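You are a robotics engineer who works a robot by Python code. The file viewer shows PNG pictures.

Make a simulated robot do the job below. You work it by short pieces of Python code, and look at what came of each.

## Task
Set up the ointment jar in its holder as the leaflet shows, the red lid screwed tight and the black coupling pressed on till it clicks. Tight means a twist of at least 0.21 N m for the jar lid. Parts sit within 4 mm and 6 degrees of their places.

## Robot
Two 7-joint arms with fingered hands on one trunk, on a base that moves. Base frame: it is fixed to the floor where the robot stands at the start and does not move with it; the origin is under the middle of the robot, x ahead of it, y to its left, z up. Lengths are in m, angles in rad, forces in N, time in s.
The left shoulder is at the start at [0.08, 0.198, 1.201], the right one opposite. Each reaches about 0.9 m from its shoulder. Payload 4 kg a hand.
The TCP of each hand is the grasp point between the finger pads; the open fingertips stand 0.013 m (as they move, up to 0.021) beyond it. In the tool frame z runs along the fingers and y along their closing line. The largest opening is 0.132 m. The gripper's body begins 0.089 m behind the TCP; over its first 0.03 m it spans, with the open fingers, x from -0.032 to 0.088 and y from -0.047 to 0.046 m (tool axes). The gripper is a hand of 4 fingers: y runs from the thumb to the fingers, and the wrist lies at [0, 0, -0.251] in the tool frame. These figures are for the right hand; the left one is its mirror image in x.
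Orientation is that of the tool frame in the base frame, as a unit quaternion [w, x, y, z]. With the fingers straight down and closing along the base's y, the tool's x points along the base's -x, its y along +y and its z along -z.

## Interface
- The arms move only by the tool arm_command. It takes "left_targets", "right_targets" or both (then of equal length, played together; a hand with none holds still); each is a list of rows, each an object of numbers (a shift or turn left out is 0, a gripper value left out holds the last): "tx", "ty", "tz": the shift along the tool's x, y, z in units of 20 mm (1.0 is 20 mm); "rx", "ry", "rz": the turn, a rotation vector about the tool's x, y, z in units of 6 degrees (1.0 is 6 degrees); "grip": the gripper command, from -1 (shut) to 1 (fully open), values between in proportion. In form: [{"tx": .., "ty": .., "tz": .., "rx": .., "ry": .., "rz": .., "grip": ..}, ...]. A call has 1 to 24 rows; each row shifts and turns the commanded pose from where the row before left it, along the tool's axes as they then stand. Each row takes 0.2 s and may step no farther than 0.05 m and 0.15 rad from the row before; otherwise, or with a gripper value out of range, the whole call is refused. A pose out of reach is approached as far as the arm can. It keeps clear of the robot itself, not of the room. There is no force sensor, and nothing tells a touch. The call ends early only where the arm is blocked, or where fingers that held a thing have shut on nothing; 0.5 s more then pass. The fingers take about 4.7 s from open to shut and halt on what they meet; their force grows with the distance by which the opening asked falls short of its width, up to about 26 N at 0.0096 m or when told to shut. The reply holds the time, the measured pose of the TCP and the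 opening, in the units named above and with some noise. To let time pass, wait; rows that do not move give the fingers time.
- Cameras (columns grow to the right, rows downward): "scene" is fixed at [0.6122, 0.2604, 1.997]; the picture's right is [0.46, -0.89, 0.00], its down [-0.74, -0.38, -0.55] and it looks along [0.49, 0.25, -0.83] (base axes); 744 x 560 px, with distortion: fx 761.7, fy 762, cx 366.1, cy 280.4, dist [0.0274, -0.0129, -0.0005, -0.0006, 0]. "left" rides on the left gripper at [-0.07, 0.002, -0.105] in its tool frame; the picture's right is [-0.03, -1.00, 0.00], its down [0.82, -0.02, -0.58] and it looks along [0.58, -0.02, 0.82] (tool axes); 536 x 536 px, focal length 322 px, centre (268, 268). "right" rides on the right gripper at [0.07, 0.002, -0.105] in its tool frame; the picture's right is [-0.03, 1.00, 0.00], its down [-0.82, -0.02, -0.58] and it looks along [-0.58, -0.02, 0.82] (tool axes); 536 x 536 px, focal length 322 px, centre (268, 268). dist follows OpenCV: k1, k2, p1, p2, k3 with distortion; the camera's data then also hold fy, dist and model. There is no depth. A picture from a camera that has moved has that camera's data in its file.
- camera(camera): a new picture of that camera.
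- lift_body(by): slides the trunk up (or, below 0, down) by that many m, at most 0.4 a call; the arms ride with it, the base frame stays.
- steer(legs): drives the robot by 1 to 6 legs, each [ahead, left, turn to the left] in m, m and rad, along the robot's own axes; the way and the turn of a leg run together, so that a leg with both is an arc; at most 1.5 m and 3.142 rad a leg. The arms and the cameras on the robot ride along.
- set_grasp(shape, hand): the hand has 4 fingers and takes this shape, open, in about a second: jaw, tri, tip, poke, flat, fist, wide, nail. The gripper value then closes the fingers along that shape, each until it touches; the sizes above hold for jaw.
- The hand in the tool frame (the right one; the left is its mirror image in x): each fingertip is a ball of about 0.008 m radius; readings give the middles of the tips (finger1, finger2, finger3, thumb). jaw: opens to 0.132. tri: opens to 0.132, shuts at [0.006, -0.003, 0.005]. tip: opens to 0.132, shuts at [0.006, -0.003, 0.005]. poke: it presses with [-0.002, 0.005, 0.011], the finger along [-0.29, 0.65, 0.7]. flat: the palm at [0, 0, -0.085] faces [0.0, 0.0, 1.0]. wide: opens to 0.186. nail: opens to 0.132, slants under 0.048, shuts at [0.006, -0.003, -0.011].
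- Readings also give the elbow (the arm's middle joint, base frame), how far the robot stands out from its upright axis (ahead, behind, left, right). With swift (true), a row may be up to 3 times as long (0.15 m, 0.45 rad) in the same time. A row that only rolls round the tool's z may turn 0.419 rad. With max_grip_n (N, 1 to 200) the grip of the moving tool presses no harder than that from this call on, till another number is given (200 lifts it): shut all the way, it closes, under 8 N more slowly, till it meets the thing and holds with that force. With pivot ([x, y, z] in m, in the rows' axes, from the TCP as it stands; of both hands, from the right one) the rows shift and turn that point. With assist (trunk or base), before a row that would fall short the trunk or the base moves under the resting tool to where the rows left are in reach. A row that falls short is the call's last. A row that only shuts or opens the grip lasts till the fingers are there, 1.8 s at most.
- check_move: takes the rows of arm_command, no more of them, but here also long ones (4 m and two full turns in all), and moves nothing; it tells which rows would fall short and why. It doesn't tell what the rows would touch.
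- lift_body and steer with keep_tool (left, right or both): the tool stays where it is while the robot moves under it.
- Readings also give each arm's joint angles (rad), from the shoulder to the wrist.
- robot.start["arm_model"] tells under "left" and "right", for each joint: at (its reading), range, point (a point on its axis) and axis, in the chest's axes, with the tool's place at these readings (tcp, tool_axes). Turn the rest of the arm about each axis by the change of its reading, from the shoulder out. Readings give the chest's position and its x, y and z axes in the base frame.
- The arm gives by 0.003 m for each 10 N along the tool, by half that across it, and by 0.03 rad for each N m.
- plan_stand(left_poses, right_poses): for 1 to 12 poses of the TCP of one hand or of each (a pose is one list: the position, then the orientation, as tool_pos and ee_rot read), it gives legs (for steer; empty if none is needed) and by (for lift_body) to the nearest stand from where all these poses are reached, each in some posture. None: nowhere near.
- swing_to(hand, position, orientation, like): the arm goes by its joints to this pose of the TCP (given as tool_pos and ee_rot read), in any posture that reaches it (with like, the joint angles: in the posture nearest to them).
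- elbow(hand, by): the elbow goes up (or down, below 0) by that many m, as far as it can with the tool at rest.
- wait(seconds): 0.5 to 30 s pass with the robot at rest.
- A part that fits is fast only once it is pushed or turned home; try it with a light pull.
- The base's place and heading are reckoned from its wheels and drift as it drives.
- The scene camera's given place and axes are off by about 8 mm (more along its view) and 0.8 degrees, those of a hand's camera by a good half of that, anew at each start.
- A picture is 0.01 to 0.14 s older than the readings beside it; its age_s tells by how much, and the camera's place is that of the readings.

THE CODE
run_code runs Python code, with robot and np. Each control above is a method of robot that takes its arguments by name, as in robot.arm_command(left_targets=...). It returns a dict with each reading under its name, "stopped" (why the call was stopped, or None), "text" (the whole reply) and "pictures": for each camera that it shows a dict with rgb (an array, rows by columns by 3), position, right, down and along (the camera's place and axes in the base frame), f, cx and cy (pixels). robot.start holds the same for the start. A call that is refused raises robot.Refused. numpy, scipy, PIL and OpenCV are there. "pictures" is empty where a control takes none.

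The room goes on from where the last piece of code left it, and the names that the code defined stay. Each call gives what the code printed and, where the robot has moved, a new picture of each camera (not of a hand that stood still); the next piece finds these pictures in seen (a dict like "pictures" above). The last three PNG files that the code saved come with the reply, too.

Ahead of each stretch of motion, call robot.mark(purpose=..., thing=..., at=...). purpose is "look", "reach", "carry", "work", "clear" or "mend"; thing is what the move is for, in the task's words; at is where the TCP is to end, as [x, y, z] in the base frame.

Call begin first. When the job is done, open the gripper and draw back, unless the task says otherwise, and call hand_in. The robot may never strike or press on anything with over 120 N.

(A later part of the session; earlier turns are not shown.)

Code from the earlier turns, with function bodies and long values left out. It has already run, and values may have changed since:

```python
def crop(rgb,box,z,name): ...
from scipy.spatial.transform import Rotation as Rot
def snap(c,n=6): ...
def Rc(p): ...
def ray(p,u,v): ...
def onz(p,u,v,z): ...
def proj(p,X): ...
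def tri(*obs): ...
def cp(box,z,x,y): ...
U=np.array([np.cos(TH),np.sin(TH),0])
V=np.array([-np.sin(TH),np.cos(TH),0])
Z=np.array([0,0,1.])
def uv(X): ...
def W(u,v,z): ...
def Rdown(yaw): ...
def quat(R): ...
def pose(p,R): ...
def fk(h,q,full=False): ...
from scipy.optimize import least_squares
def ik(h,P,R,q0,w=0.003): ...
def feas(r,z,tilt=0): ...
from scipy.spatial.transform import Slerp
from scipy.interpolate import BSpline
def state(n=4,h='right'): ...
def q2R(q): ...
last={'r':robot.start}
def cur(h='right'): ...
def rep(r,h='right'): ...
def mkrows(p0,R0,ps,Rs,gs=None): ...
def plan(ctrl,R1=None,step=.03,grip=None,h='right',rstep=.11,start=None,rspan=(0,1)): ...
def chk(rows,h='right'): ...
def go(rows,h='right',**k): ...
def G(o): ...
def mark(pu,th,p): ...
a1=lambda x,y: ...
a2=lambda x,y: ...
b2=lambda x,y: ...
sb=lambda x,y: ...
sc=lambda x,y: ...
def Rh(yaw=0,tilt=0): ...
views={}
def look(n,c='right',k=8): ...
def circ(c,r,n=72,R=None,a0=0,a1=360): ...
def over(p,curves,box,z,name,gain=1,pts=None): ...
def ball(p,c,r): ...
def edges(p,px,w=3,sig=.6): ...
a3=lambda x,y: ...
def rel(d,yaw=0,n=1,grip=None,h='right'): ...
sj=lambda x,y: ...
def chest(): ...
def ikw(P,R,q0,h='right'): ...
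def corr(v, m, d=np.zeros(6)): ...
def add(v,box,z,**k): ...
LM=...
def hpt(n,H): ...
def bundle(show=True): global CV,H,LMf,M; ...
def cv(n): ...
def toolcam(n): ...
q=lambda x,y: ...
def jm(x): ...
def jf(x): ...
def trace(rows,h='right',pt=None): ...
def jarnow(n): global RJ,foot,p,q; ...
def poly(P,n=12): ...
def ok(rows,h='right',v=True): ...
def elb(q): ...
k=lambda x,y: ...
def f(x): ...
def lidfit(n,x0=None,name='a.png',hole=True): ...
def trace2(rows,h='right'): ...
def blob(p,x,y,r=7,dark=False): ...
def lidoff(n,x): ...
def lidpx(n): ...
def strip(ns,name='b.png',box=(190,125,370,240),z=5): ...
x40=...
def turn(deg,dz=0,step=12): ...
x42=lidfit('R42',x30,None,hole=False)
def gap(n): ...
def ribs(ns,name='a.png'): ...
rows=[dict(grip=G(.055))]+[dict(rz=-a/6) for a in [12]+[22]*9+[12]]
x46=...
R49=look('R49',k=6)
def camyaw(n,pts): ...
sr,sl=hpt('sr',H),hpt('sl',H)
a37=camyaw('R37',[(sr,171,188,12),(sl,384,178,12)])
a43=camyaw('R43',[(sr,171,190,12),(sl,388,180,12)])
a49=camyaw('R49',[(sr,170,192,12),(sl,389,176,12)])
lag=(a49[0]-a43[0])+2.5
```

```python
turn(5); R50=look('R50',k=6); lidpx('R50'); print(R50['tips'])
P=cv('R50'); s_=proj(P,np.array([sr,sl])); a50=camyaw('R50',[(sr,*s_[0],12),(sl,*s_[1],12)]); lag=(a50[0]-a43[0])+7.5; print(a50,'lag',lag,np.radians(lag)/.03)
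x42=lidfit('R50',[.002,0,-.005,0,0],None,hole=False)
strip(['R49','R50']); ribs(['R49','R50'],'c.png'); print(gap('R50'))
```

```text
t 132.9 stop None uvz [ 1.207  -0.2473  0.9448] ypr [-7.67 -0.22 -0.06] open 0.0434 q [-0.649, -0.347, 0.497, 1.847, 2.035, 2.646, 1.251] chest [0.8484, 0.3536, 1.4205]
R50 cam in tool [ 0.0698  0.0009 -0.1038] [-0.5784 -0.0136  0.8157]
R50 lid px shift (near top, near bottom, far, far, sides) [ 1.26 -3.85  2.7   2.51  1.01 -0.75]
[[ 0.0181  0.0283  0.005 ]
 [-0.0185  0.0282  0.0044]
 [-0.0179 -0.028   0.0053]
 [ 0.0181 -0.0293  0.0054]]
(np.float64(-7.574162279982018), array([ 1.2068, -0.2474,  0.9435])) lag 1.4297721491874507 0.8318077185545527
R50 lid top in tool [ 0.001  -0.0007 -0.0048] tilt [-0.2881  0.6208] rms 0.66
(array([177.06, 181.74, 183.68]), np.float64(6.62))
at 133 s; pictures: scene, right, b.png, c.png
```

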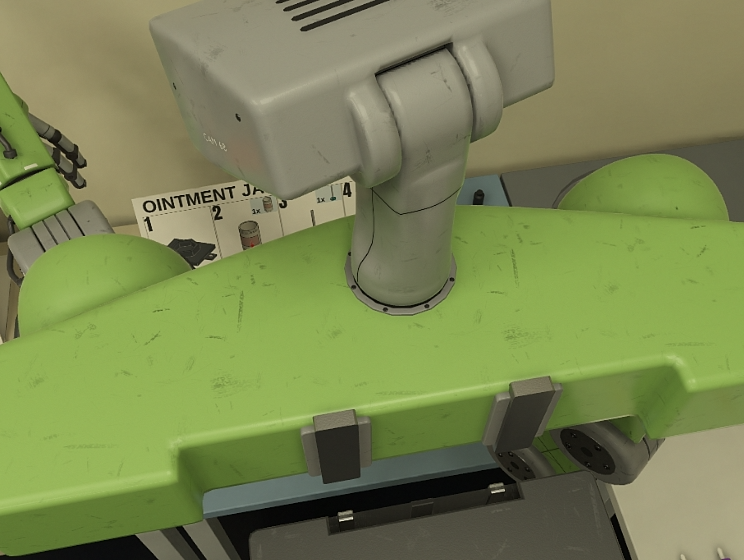

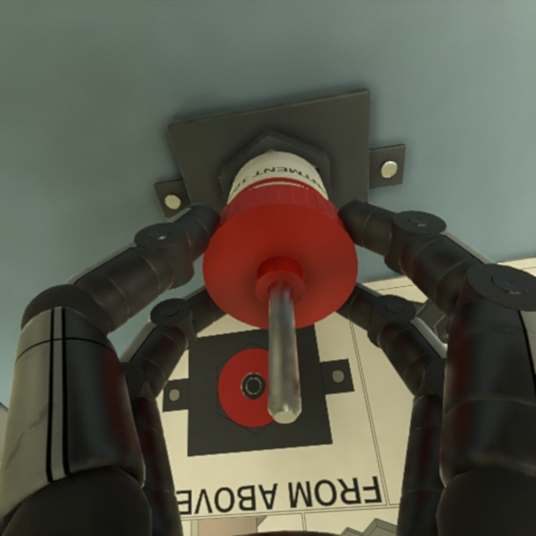

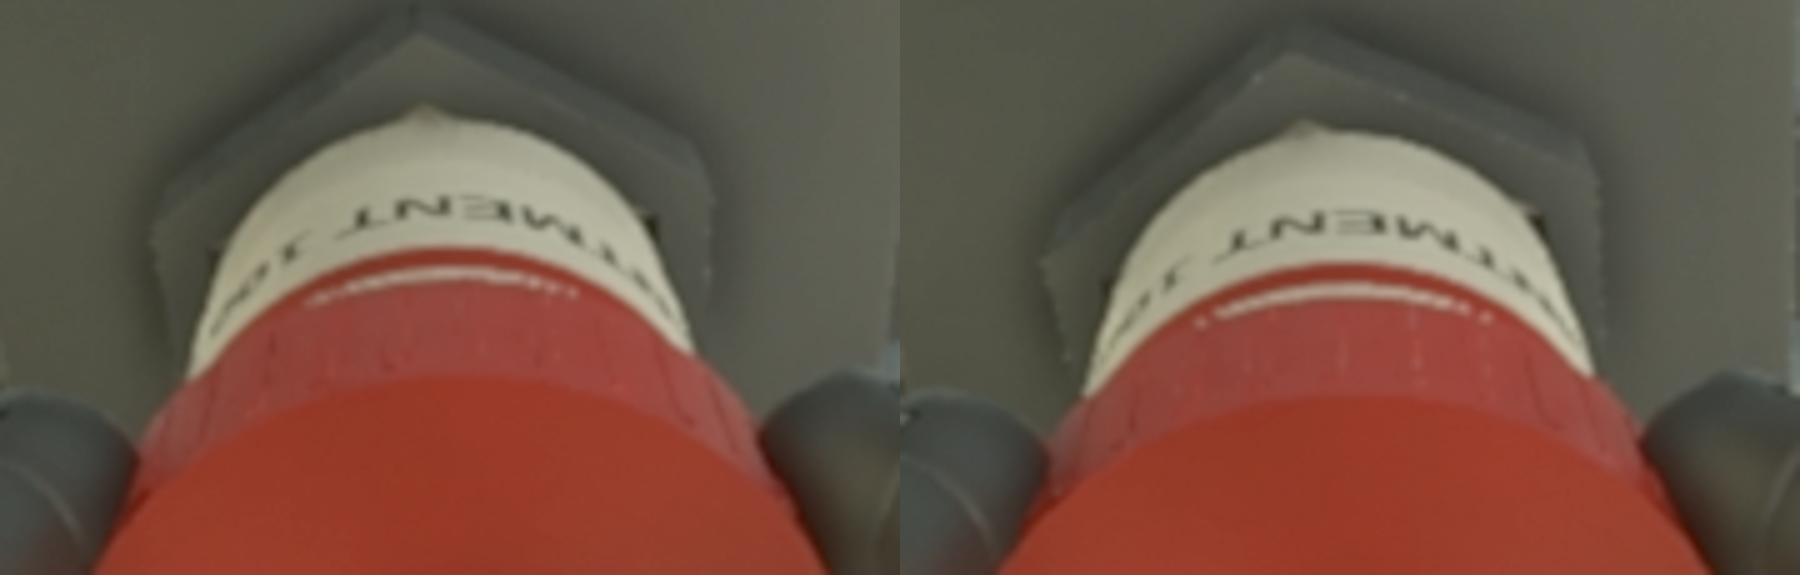

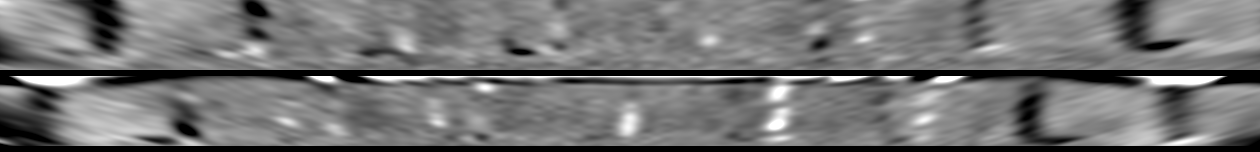

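```python
mark('clear','red lid',W(1.2,-.25,1.03))
go([dict(grip=G(.058))]); R51=look('R51'); x51=lidfit('R51',x46,None,hole=False); lidoff('R51',x51)
over(R51,[],(140,70,420,440),3.4,'a.png',1.6)
cc=LMf['Coup']; C_=lambda h,r:circ(W(cc[0],cc[1],H[3]+h),r,40)
cur_=[C_(0,.0092),C_(.0245,.0092),C_(.0327,.0057)]
over(CV['R18'],cur_,(75,92,150,172),12,'b.png',1.8); over(CV['R11'],cur_,(325,120,360,160),22,'c.png',1.8)
```

```text
t 134.0 stop None uvz [ 1.2069 -0.2474  0.9445] ypr [-9.33 -0.11 -0.03] open 0.0586 q [-0.648, -0.344, 0.492, 1.847, 2.033, 2.651, 1.276] chest [0.8481, 0.3537, 1.4204]
R51 cam in tool [ 0.0693  0.0012 -0.1033] [-0.5781 -0.0171  0.8158]
R51 lid top in tool [ 0.0002 -0.0008 -0.0052] tilt [-0.6479  0.9916] rms 0.71
lid top [ 1.2068 -0.2484  0.9491] tip-lid [-0.0006  0.0008  0.0565] axis [-0.0133  0.0115 -0.9998]
at 134 s; pictures: scene, right, a.png, b.png, c.png
```

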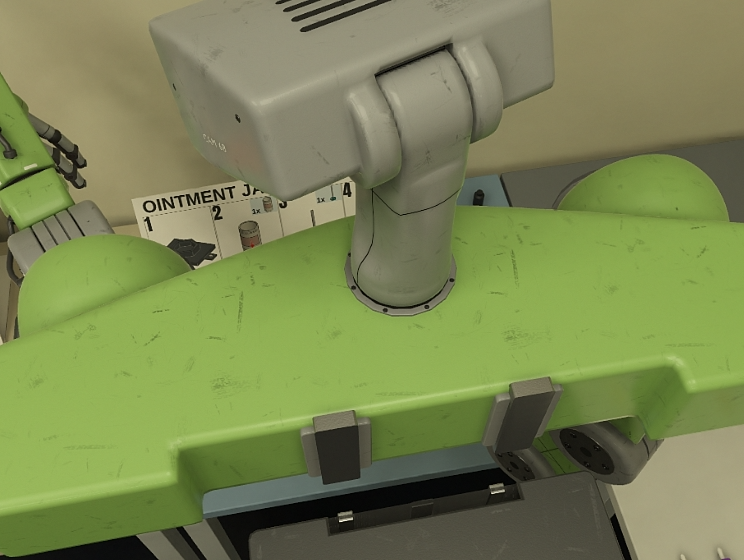

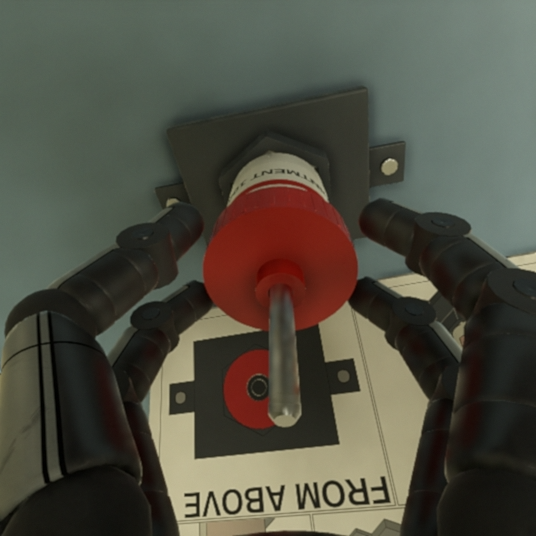

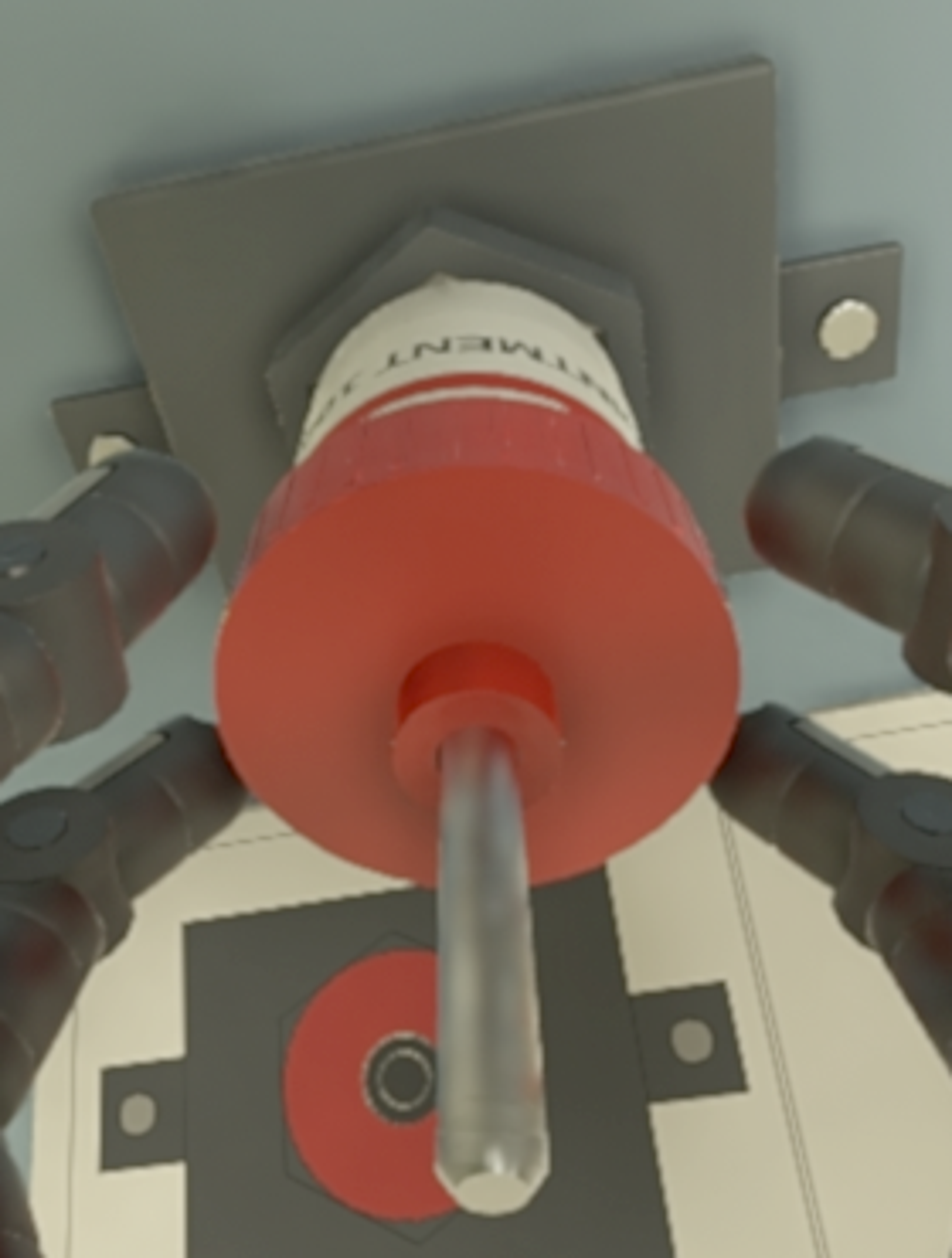

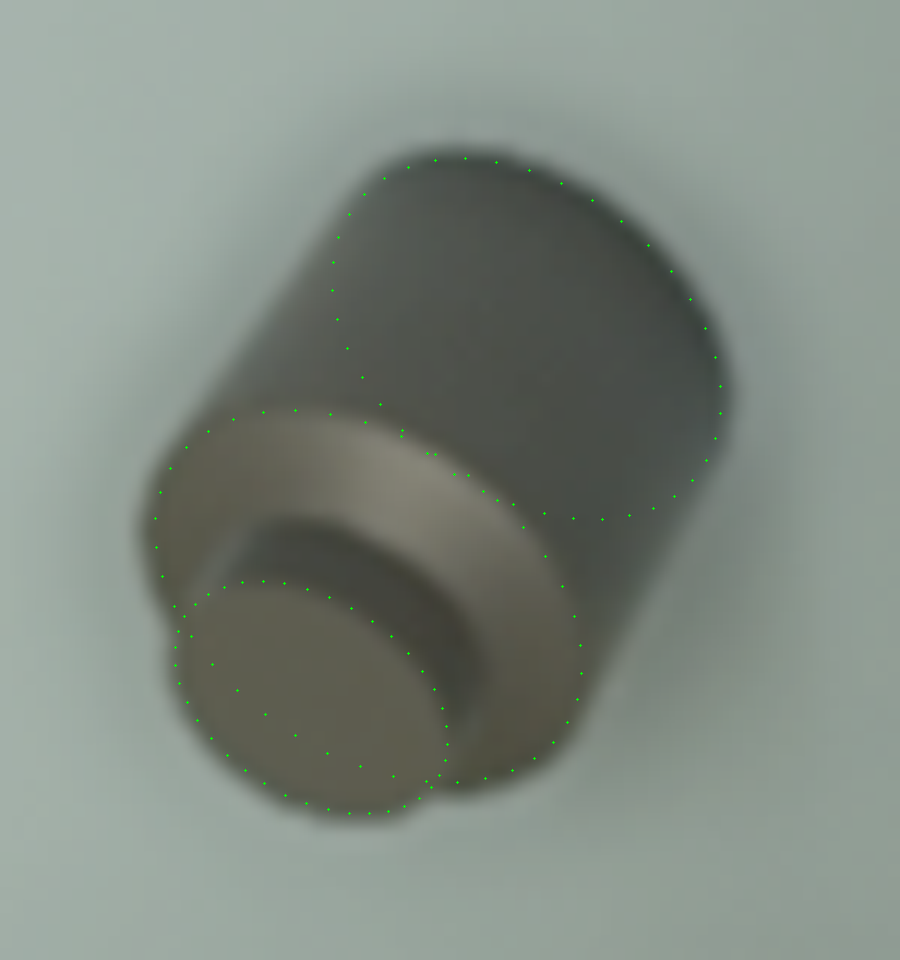

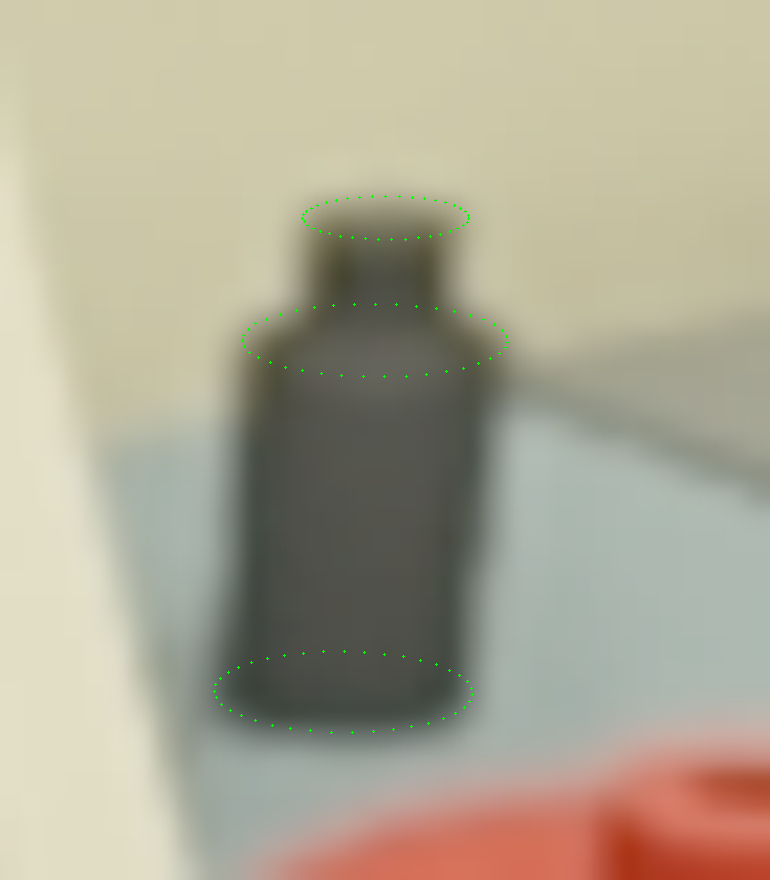

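```python
add('R51',(140,70),3.4,sl=(849,329),pnl=(773,71),pnr=(91,211),o180=(433,225),Tip3=(493,1195)); LM['Tip3']=[1.206,-.248,1.0056]
add('R51',(140,70),3.4,Dot1=(137,1115))
PN=np.array([.018,0,.005]); Rk=Rh(0,18)
gc=W(cc[0],cc[1],H[3]+.0145)-Rk@PN; pre=gc+W(-.008,0,.04)
p0,_=cur()
def pathrows(ctrl,R1,n,rspan=(0,1),start=None):
    p0,R0=start or cur(); C=np.array([p0]+list(ctrl)); k=2
    sp=BSpline(np.r_[[0]*k,np.linspace(0,1,len(C)-k+1),[1]*k],C,k); X=sp(np.linspace(0,1,400)); s=np.r_[0,np.cumsum(np.linalg.norm(np.diff(X,axis=0),axis=1))]
    tt=np.arange(1,n+1)/n; f=.5*tt+.5*(3*tt**2-2*tt**3)
    ps=[np.array([np.interp(x*s[-1],s,X[:,j]) for j in range(3)]) for x in f]
    return mkrows(p0,R0,ps,Slerp([0,1],Rot.from_matrix([R0,R1]))(np.clip((f-rspan[0])/(rspan[1]-rspan[0]),0,1)).as_matrix())
rows=pathrows([p0+Z*.075,p0+W(0,-.005,.125),W(1.26,-.40,1.02),W(1.39,-.49,.975),pre+W(-.02,.005,.035),pre],Rk,24,rspan=(.07,.45))
rows[10]['grip']=G(.036)
ok(rows); trace2(rows)
```

```text
every row is in reach
right fingertips at the last pose, as now bent (base frame): [[1.515, 0.53, 0.905], [1.543, 0.551, 0.916], [1.587, 0.492, 0.916], [1.559, 0.471, 0.905]]
[ 1.207 -0.247  0.959] [-0.64 -0.37  0.59  1.8   1.96  2.73  1.2 ] 0.0 elb [-0.049 -0.218] leaf 0.087
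[ 1.207 -0.247  0.976] [-0.64 -0.44  0.73  1.75  1.89  2.81  1.13] 0.0 elb [-0.056 -0.223] leaf 0.096
[ 1.207 -0.248  0.995] [-0.65 -0.52  0.9   1.69  1.83  2.86  1.08] 0.0 elb [-0.066 -0.231] leaf 0.106
[ 1.207 -0.248  1.017] [-0.66 -0.61  1.06  1.64  1.81  2.86  1.07] 0.0 elb [-0.075 -0.242] leaf 0.117
[ 1.207 -0.25   1.041] [-0.68 -0.7   1.22  1.6   1.79  2.86  1.05] 0.0 elb [-0.084 -0.252] leaf 0.13
[ 1.212 -0.265  1.057] [-0.64 -0.77  1.28  1.63  1.77  2.85  1.  ] 0.0 elb [-0.093 -0.251] leaf 0.135
[ 1.221 -0.291  1.055] [-0.57 -0.78  1.21  1.73  1.83  2.77  0.96] 0.0 elb [-0.098 -0.238] leaf 0.128
[ 1.23  -0.317  1.048] [-0.48 -0.77  1.1   1.84  1.92  2.67  0.94] 0.0 elb [-0.1   -0.222] leaf 0.118
[ 1.241 -0.344  1.039] [-0.37 -0.76  0.99  1.92  2.03  2.54  0.93] 0.0 elb [-0.099 -0.203] leaf 0.107
[ 1.254 -0.37   1.029] [-0.26 -0.73  0.9   1.97  2.15  2.41  0.91] 0.0 elb [-0.096 -0.182] leaf 0.093
[ 1.271 -0.394  1.02 ] [-0.15 -0.7   0.83  1.98  2.27  2.28  0.87] 0.0 elb [-0.088 -0.162] leaf 0.076
[ 1.291 -0.417  1.011] [-0.04 -0.64  0.81  1.92  2.33  2.24  0.81] 0.0 elb [-0.076 -0.145] leaf 0.055
[ 1.313 -0.436  1.002] [ 0.03 -0.56  0.8   1.84  2.37  2.21  0.76] 0.0 elb [-0.06  -0.134] leaf 0.043
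[ 1.338 -0.454  0.993] [ 0.09 -0.47  0.77  1.76  2.41  2.17  0.73] 0.0 elb [-0.044 -0.128] leaf 0.04
[ 1.363 -0.469  0.985] [ 0.13 -0.38  0.74  1.66  2.44  2.13  0.72] 0.0 elb [-0.026 -0.125] leaf 0.037
[ 1.389 -0.482  0.978] [ 0.16 -0.28  0.71  1.57  2.48  2.09  0.72] 0.0 elb [-0.009 -0.124] leaf 0.052
[ 1.415 -0.493  0.972] [ 0.18 -0.18  0.67  1.48  2.51  2.05  0.72] 0.0 elb [ 0.009 -0.126] leaf 0.059
[ 1.44  -0.502  0.966] [ 0.19 -0.08  0.63  1.39  2.54  2.    0.74] 0.0 elb [ 0.026 -0.128] leaf 0.071
[ 1.465 -0.508  0.962] [0.19 0.02 0.58 1.3  2.57 1.95 0.76] 0.0 elb [ 0.042 -0.131] leaf 0.076
[ 1.487 -0.514  0.956] [0.19 0.11 0.53 1.22 2.6  1.89 0.78] 0.0 elb [ 0.058 -0.134] leaf 0.086
[ 1.507 -0.519  0.948] [0.2  0.2  0.48 1.13 2.63 1.82 0.81] 0.0 elb [ 0.072 -0.137] leaf 0.1
[ 1.524 -0.523  0.939] [0.2  0.28 0.43 1.06 2.66 1.75 0.84] 0.0 elb [ 0.085 -0.139] leaf 0.112
[ 1.536 -0.526  0.928] [0.2  0.34 0.37 0.99 2.69 1.68 0.86] 0.0 elb [ 0.095 -0.141] leaf 0.114
[ 1.544 -0.528  0.916] [0.2  0.4  0.33 0.94 2.72 1.62 0.89] 0.0 elb [ 0.103 -0.143] leaf 0.117
at 134 s; pictures: scene
```

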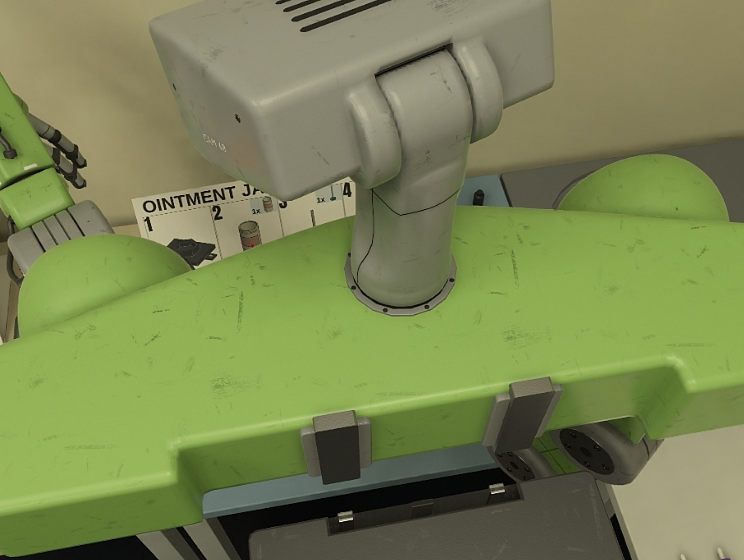

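```python
mark('reach','black coupling',gc)
rows=pathrows([p0+Z*.065,p0+W(0,-.005,.108),W(1.26,-.40,1.015),W(1.39,-.49,.975),pre+W(-.02,.005,.035),pre],Rk,24,rspan=(.07,.45)); rows[10]['grip']=G(.036)
if ok(rows):
    go(rows); R52=look('R52'); over(cv('R52'),[],(215,105,345,250),8,'a.png',1.8); print(last['r']['stands out'])
```

```text
every row is in reach
right fingertips at the last pose, as now bent (base frame): [[1.515, 0.53, 0.905], [1.542, 0.551, 0.917], [1.587, 0.492, 0.916], [1.559, 0.47, 0.905]]
t 139.4 stop None uvz [ 1.5457 -0.5297  0.9155] ypr [  0.06 -18.05   0.25] open 0.0348 q [0.208, 0.419, 0.239, 1.03, 2.716, 1.648, 0.869] chest [0.8488, 0.3545, 1.4208]
R52 cam in tool [ 0.071   0.001  -0.1061] [-0.576  -0.0158  0.8173]
[0.687, 0.275, 0.487, 0.365]
at 139 s; pictures: scene, right, a.png
```

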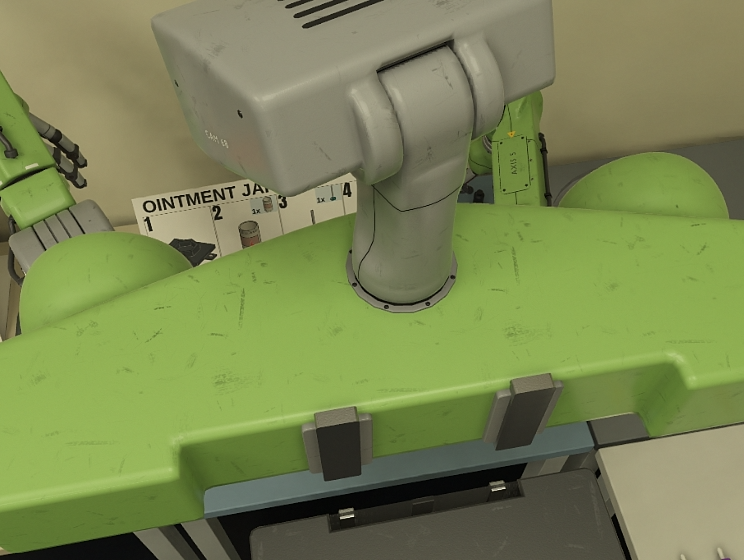

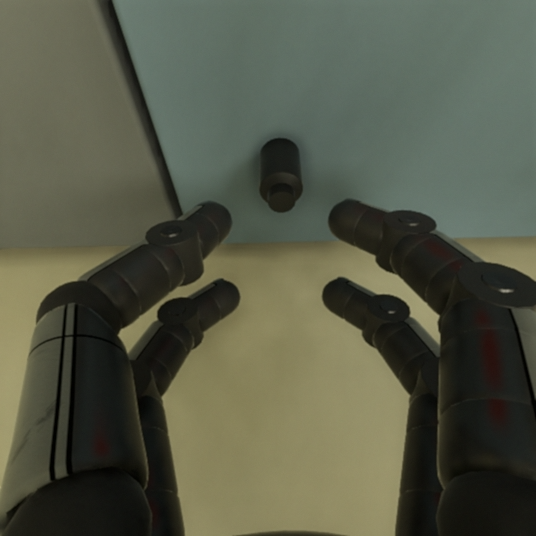

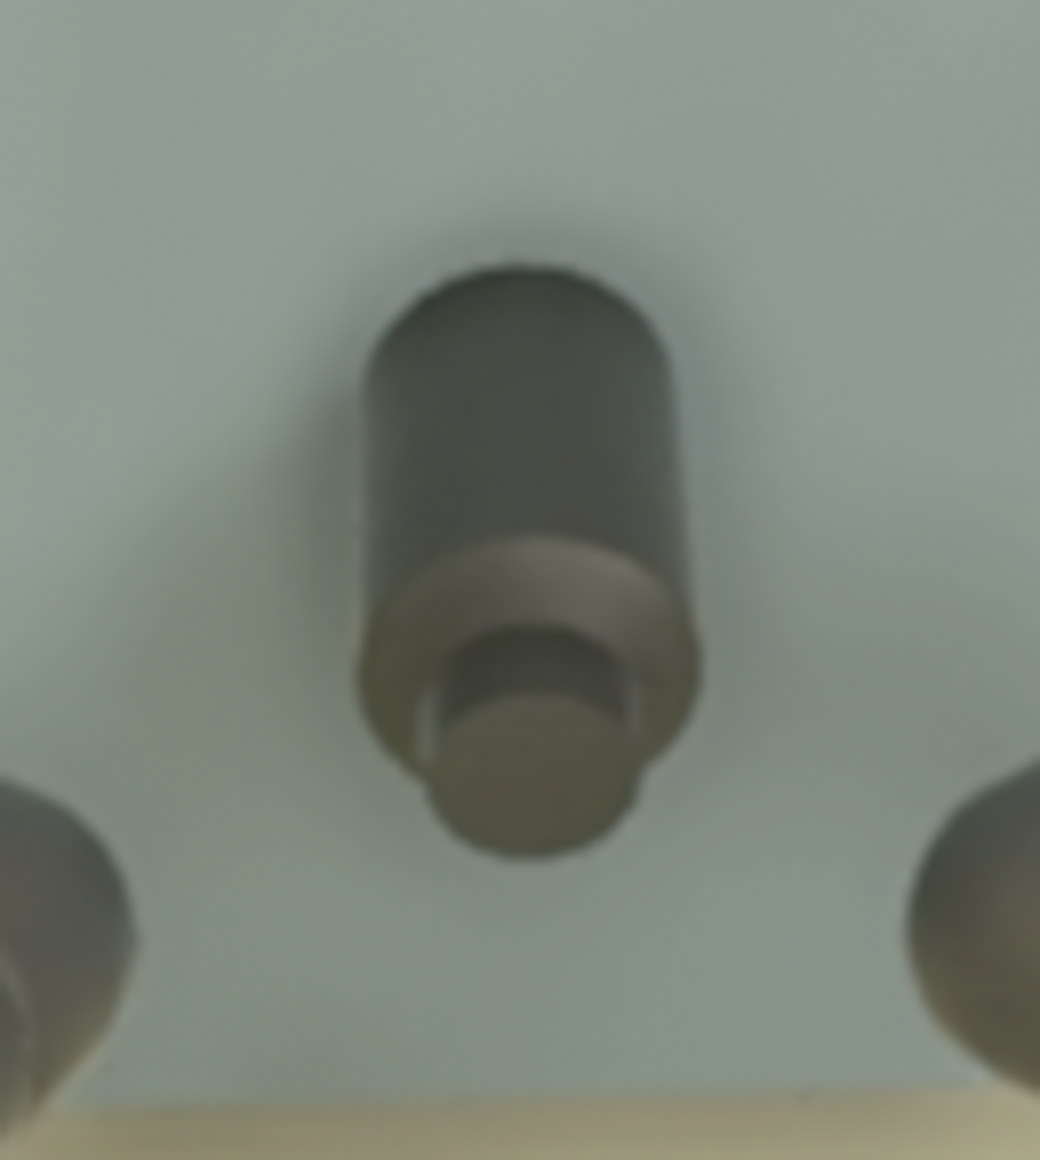

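```python
add('R52',(215,105),8,Coup=(533,778)); bundle(False); cc=LMf['Coup']; print(cc,LMf['Tip3'],M)
P=cv('R52'); k=lambda x,y:cp((215,105),8,x,y)
def f(x):
    zs,r,zb,rk=x; g=lambda q,z,r:np.linalg.norm(onz(P,*k(*q),z)-W(cc[0],cc[1],z))-r
    return [g(q,zs,r) for q in((356,675),(704,665),(532,535))]+[g((522,264),zb,r)]+[g(q,cc[2],rk) for q in((425,778),(641,775))]
s=least_squares(f,[.876,.0095,.852,.0057]); print(s.x,s.fun); CD=s.x
d=uv(W(cc[0],cc[1],CD[2]+.0142)-(P['tcp']+P['R']@PN)); print(d)
rows=rel(d*[.85,.85,.6],n=3,grip=G(.028))+rel(d*[.15,.15,.4],n=3)
if ok(rows):
    go(rows); R53=look('R53'); P=cv('R53'); print(uv(W(*cc)-(P['tcp']+P['R']@PN)))
    C_=lambda z,r:circ(W(cc[0],cc[1],z),r,40)
    over(P,[C_(CD[2],CD[1]),C_(CD[0],CD[1]),C_(cc[2],CD[3])],(205,160,355,290),8,'a.png',1.8)
```

```text
[ 1.5374 -0.5286  0.884 ] [ 1.206  -0.2482  1.0057] [ 0.0059 -0.0037  0.0013  0.0096 -0.0097  0.0052 -0.0002]
[0.876  0.0098 0.8505 0.0059] [-0.      0.      0.      0.      0.0001 -0.0001]
[ 0.0084  0.001  -0.0408]
every row is in reach
right fingertips at the last pose, as now bent (base frame): [[1.528, 0.527, 0.865], [1.555, 0.548, 0.876], [1.587, 0.506, 0.875], [1.559, 0.485, 0.863]]
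t 141.5 stop None uvz [ 1.552  -0.5287  0.8751] ypr [ -0.05 -18.05   0.27] open 0.0275 q [0.201, 0.494, 0.145, 0.932, 2.775, 1.496, 0.929] chest [0.8496, 0.3543, 1.4134]
R53 cam in tool [ 0.0694  0.003  -0.1046] [-0.5771 -0.0162  0.8165]
[ 0.0006 -0.0005  0.0191]
at 142 s; pictures: scene, right, a.png
```

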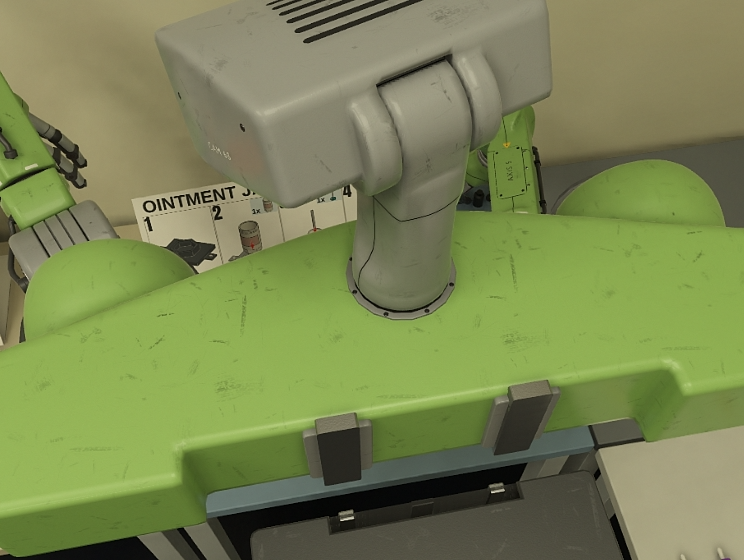

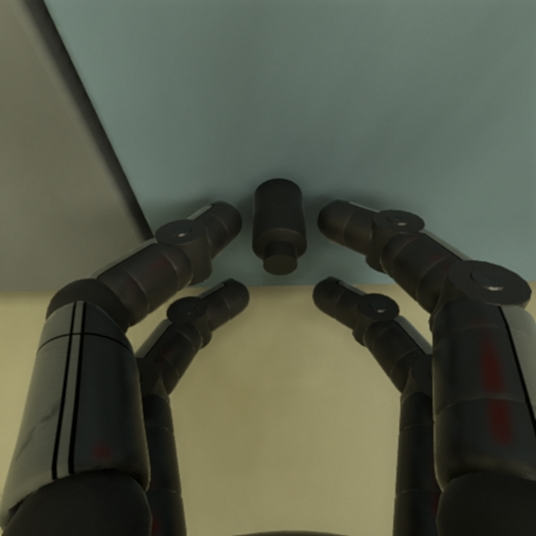

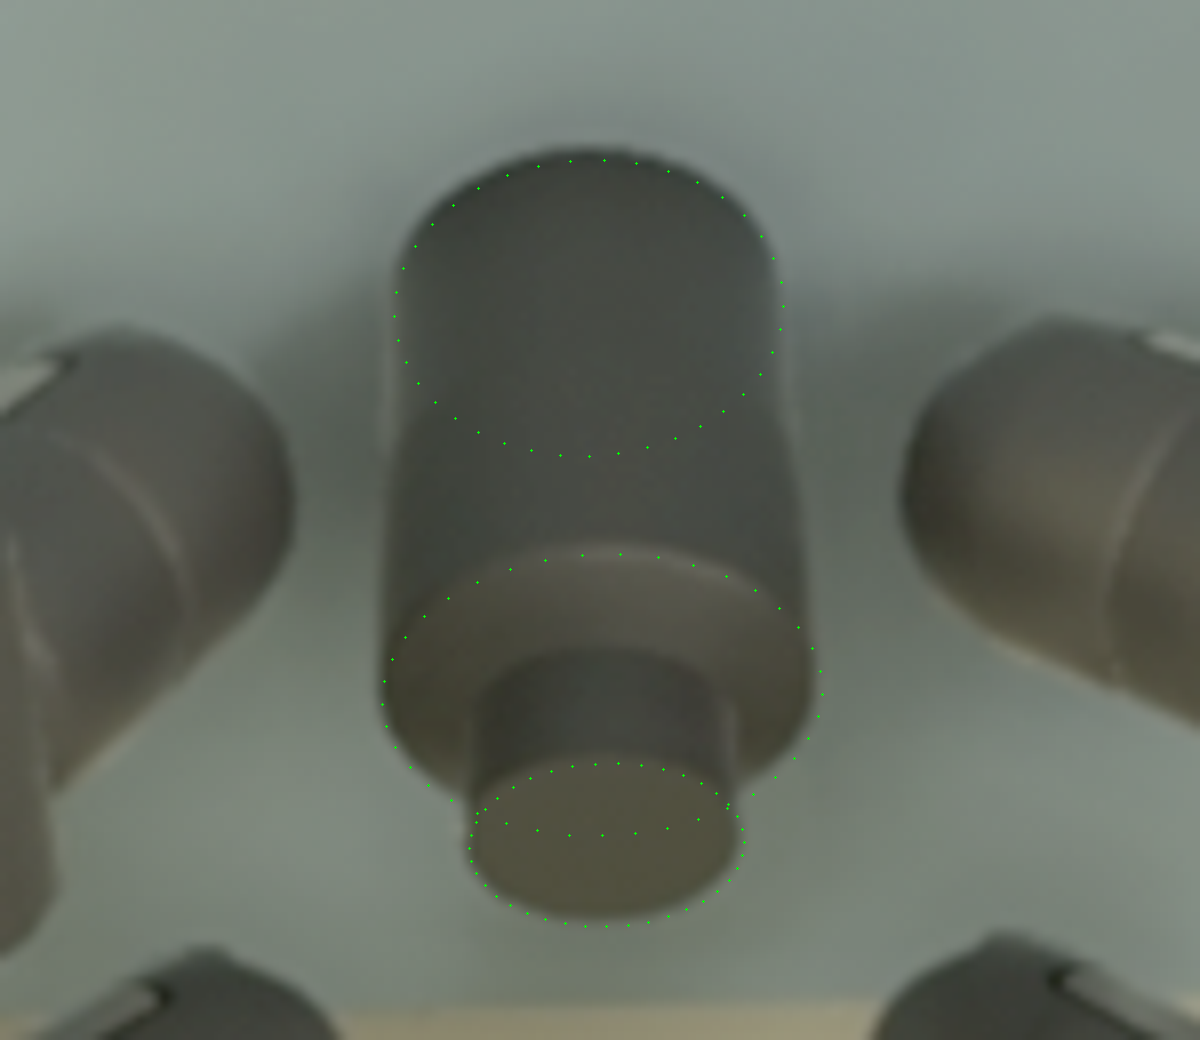

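```python
add('R53',(205,160),8,Coup=(604,838))
go([dict(grip=G(.009))]); R54=look('R54',k=4); print(R54['tips']); over(R54,[],(205,160,355,320),7,'a.png',1.8)
w=R54['tips'][0,1]-R54['tips'][3,1]; print(w)
if w>.0275:
    mark('carry','black coupling',W(1.222,-.248,1.01))
    go(rel((-.004,0,.015),n=3)); R55=look('R55',k=6); print(R55['tips']); over(R55,[],(205,160,355,320),7,'b.png',1.8)
```

```text
t 142.8 stop None uvz [ 1.5519 -0.5287  0.8748] ypr [  0.06 -18.05   0.25] open 0.0136 q [0.201, 0.494, 0.143, 0.932, 2.775, 1.497, 0.929] chest [0.8497, 0.3543, 1.4134]
R54 cam in tool [ 0.0693  0.0031 -0.1047] [-0.5764 -0.0172  0.817 ]
[[ 0.0187  0.0155  0.0044]
 [-0.0185  0.0043  0.0009]
 [-0.0178 -0.0061  0.0001]
 [ 0.0176 -0.0136  0.0051]]
0.0291
t 143.9 stop None uvz [ 1.548  -0.5278  0.8905] ypr [ -0.05 -18.05   0.27] open 0.0125 q [0.202, 0.454, 0.187, 0.988, 2.747, 1.569, 0.901] chest [0.8496, 0.3542, 1.4134]
R55 cam in tool [ 0.0696  0.0022 -0.1045] [-0.5779 -0.0159  0.8159]
[[ 0.0187  0.0155  0.0044]
 [-0.0183  0.0054  0.0019]
 [-0.0178 -0.006   0.002 ]
 [ 0.0179 -0.0149  0.0052]]
at 144 s; pictures: scene, right, a.png, b.png
```

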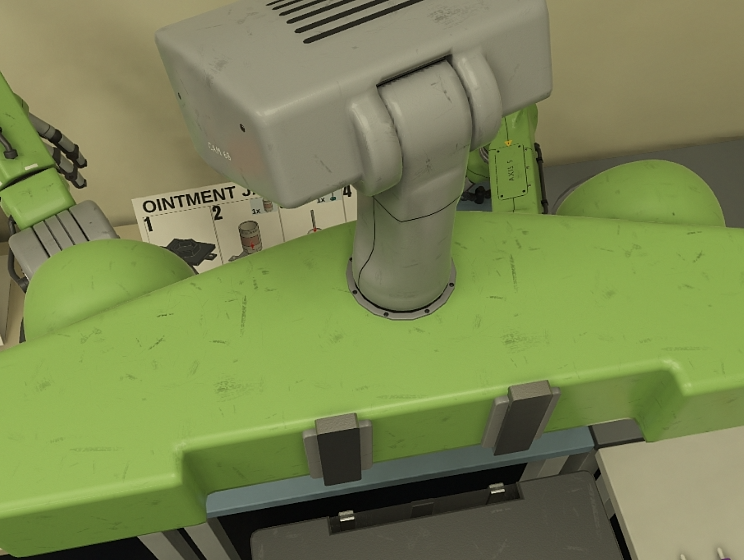

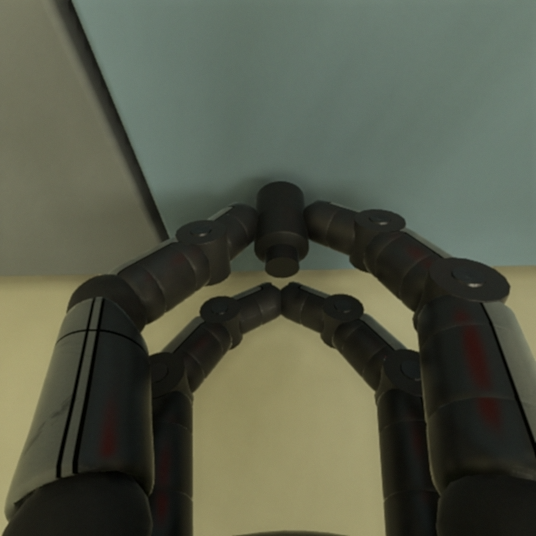

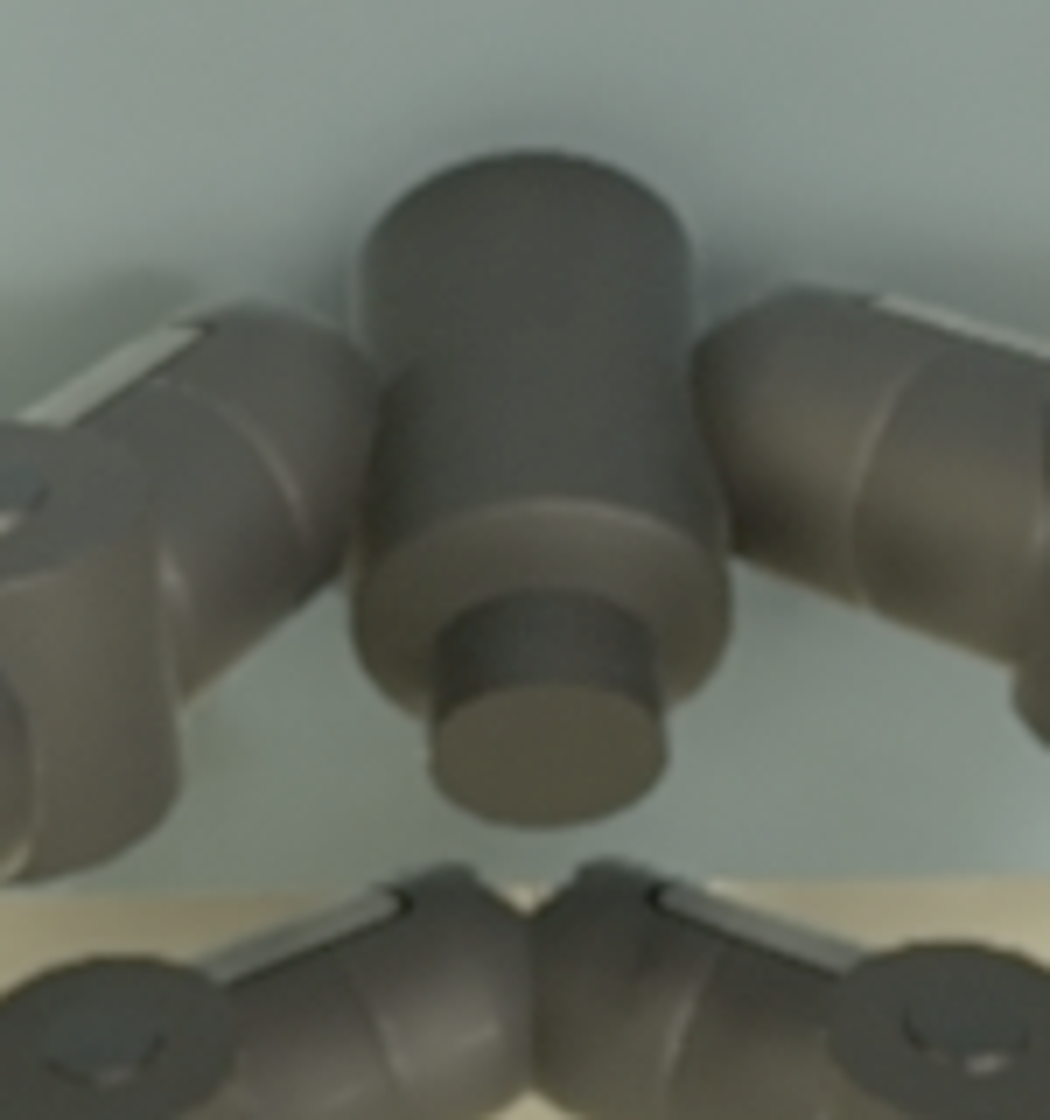

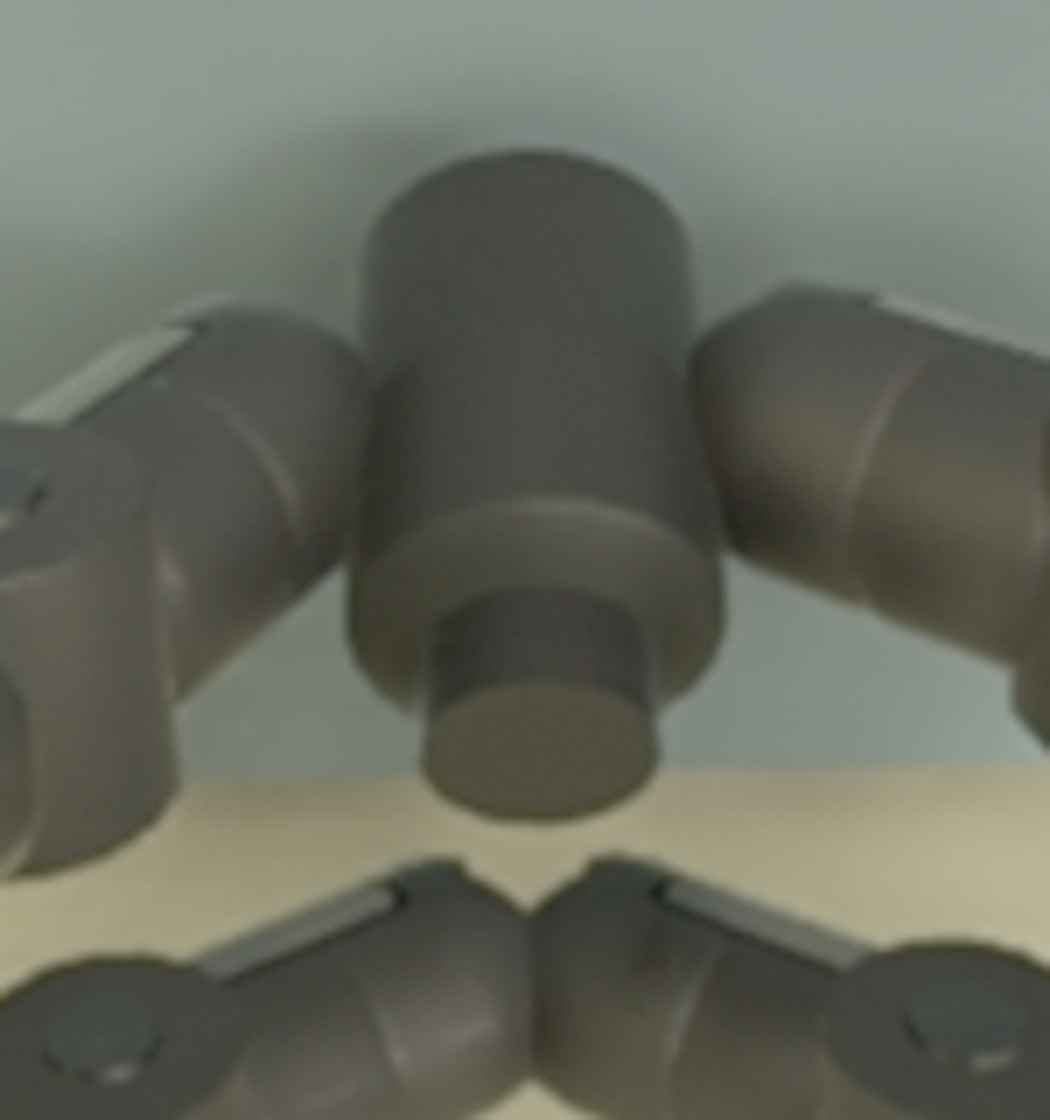

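```python
bundle(False); cc=LMf['Coup']
HS,HT,RB,RK=CD[0]-CD[2],.884-CD[2],.0097,.00585
RC0=Rot.from_euler('y',18,degrees=True).as_matrix()   # coupling frame in tool: z points down its axis
def cframe(x): return x[:3],Rot.from_rotvec(RC0@[x[3],x[4],0]).as_matrix()@RC0
def coupfit(n,x0=None,name='a.png',box=(205,140,355,300),ws=(4,2,1.5),prior=True):
    p=toolcam(n); x=np.r_[PN+RC0[:,2]*.0142,0,0] if x0 is None else np.array(x0); xs=x.copy()
    def curves(x):
        c,R=cframe(x); z=R[:,2]
        return [circ(c,RB,20,R,-65,65),circ(c-z*HS,RB,12,R,-45,45),circ(c-z*HS,RB,7,R,100,130),circ(c-z*HS,RB,7,R,230,260),circ(c-z*HT,RK,16,R,95,265),circ(c-z*HT,RK,8,R,-45,45)]
    for w in ws:
        E=[];N=[]
        for C in curves(x):
            px=proj(p,C); e,st=edges(p,px,w); t=np.gradient(px,axis=0); t/=np.linalg.norm(t,axis=1)[:,None]; E.append(e);N.append(np.c_[t[:,1],-t[:,0]])
        E=np.vstack(E);N=np.vstack(N)
        def f(x):
            c,R=cframe(x); return np.r_[((proj(p,np.vstack(curves(x)))-E)*N).sum(1),[((PN-c)@R[:,0])/.0007*.3*prior]*6]
        s=least_squares(f,x,x_scale=[.001]*3+[.02]*2,loss='soft_l1',f_scale=.3); x=s.x
    c,R=cframe(x); print(n,'bottom in tool',x[:3],'tilt',np.degrees(x[3:]),'pinch in coupling',R.T@(PN-c),'rms',s.fun.std().round(2))
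    if name: over(p,curves(x),box,7,name,1.8)
    return x
c53=coupfit('R53',name=None); c55=coupfit('R55',name='b.png')
T3=W(*LMf['Tip3']); Rq=Rh(35,18); tg=T3+Z*.017-Rq@c55[:3]
P=cv('R55'); st=(P['tcp'],P['R'])
rows=pathrows([P['tcp']+W(-.03,.005,.05),W(1.39,-.495,.99),W(1.27,-.41,1.04),tg+W(0,-.04,.012),tg],Rq,23,rspan=(.2,.95),start=st)
ok(rows); trace2(rows)
```

```text
R53 bottom in tool [ 0.0229 -0.0008  0.0179] tilt [0.1537 0.0328] pinch in coupling [-0.0007  0.0007 -0.0138] rms 0.18
R55 bottom in tool [0.022  0.     0.0173] tilt [-0.0884 -0.2468] pinch in coupling [-0.0001  0.     -0.0129] rms 0.11
every row is in reach
right fingertips at the last pose, as now bent (base frame): [[1.097, 0.534, 1.035], [1.117, 0.563, 1.049], [1.127, 0.56, 1.049], [1.126, 0.525, 1.035]]
[ 1.541 -0.527  0.901] [0.2  0.42 0.22 1.03 2.72 1.62 0.88] 0.0 elb [ 0.107 -0.144] leaf 0.116
[ 1.531 -0.525  0.913] [0.2  0.37 0.26 1.09 2.69 1.7  0.86] 0.0 elb [ 0.099 -0.142] leaf 0.113
[ 1.519 -0.522  0.926] [0.2  0.31 0.31 1.17 2.66 1.77 0.83] 0.0 elb [ 0.089 -0.14 ] leaf 0.112
[ 1.504 -0.519  0.939] [0.2  0.24 0.36 1.24 2.62 1.86 0.79] 0.0 elb [ 0.078 -0.138] leaf 0.101
[ 1.485 -0.516  0.951] [0.2  0.16 0.41 1.33 2.58 1.94 0.75] 0.0 elb [ 0.066 -0.135] leaf 0.088
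[ 1.464 -0.511  0.961] [0.2  0.08 0.46 1.41 2.54 2.01 0.71] 0.0 elb [ 0.052 -0.132] leaf 0.08
[ 1.441 -0.506  0.97 ] [ 0.21 -0.01  0.52  1.49  2.51  2.09  0.63] 0.0 elb [ 0.039 -0.129] leaf 0.076
[ 1.418 -0.499  0.979] [ 0.21 -0.1   0.57  1.57  2.49  2.16  0.55] 0.0 elb [ 0.024 -0.126] leaf 0.067
[ 1.394 -0.49   0.989] [ 0.21 -0.19  0.62  1.64  2.46  2.23  0.48] 0.0 elb [ 0.01  -0.123] leaf 0.055
[ 1.37  -0.478  0.998] [ 0.2  -0.28  0.67  1.72  2.43  2.29  0.41] 0.0 elb [-0.005 -0.121] leaf 0.047
[ 1.347 -0.465  1.008] [ 0.18 -0.36  0.72  1.79  2.39  2.35  0.35] 0.0 elb [-0.021 -0.12 ] leaf 0.054
[ 1.325 -0.449  1.017] [ 0.15 -0.45  0.76  1.86  2.36  2.4   0.3 ] 0.0 elb [-0.036 -0.121] leaf 0.053
[ 1.304 -0.432  1.026] [ 0.11 -0.53  0.8   1.92  2.33  2.44  0.27] 0.0 elb [-0.051 -0.124] leaf 0.065
[ 1.285 -0.413  1.033] [ 0.05 -0.6   0.83  1.98  2.31  2.48  0.26] 0.0 elb [-0.065 -0.131] leaf 0.084
[ 1.269 -0.392  1.04 ] [-0.02 -0.65  0.84  2.03  2.28  2.5   0.28] 0.0 elb [-0.077 -0.142] leaf 0.092
[ 1.256 -0.37   1.045] [-0.11 -0.69  0.85  2.07  2.25  2.51  0.31] 0.0 elb [-0.086 -0.157] leaf 0.094
[ 1.245 -0.348  1.049] [-0.21 -0.7   0.86  2.09  2.22  2.53  0.35] 0.0 elb [-0.091 -0.173] leaf 0.1
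[ 1.237 -0.325  1.051] [-0.31 -0.71  0.86  2.1   2.2   2.54  0.39] 0.0 elb [-0.093 -0.19 ] leaf 0.107
[ 1.23  -0.304  1.053] [-0.4  -0.7   0.86  2.1   2.17  2.55  0.43] 0.0 elb [-0.093 -0.205] leaf 0.112
[ 1.225 -0.285  1.053] [-0.48 -0.68  0.86  2.09  2.15  2.55  0.47] 0.0 elb [-0.09  -0.218] leaf 0.116
[ 1.221 -0.267  1.052] [-0.55 -0.66  0.85  2.07  2.14  2.55  0.5 ] 0.0 elb [-0.085 -0.227] leaf 0.117
[ 1.219 -0.252  1.049] [-0.61 -0.63  0.84  2.05  2.12  2.55  0.55] 0.0 elb [-0.08  -0.235] leaf 0.117
[ 1.218 -0.24   1.046] [-0.65 -0.6   0.82  2.04  2.11  2.54  0.6 ] 0.0 elb [-0.075 -0.239] leaf 0.115
at 144 s; pictures: scene, b.png
```

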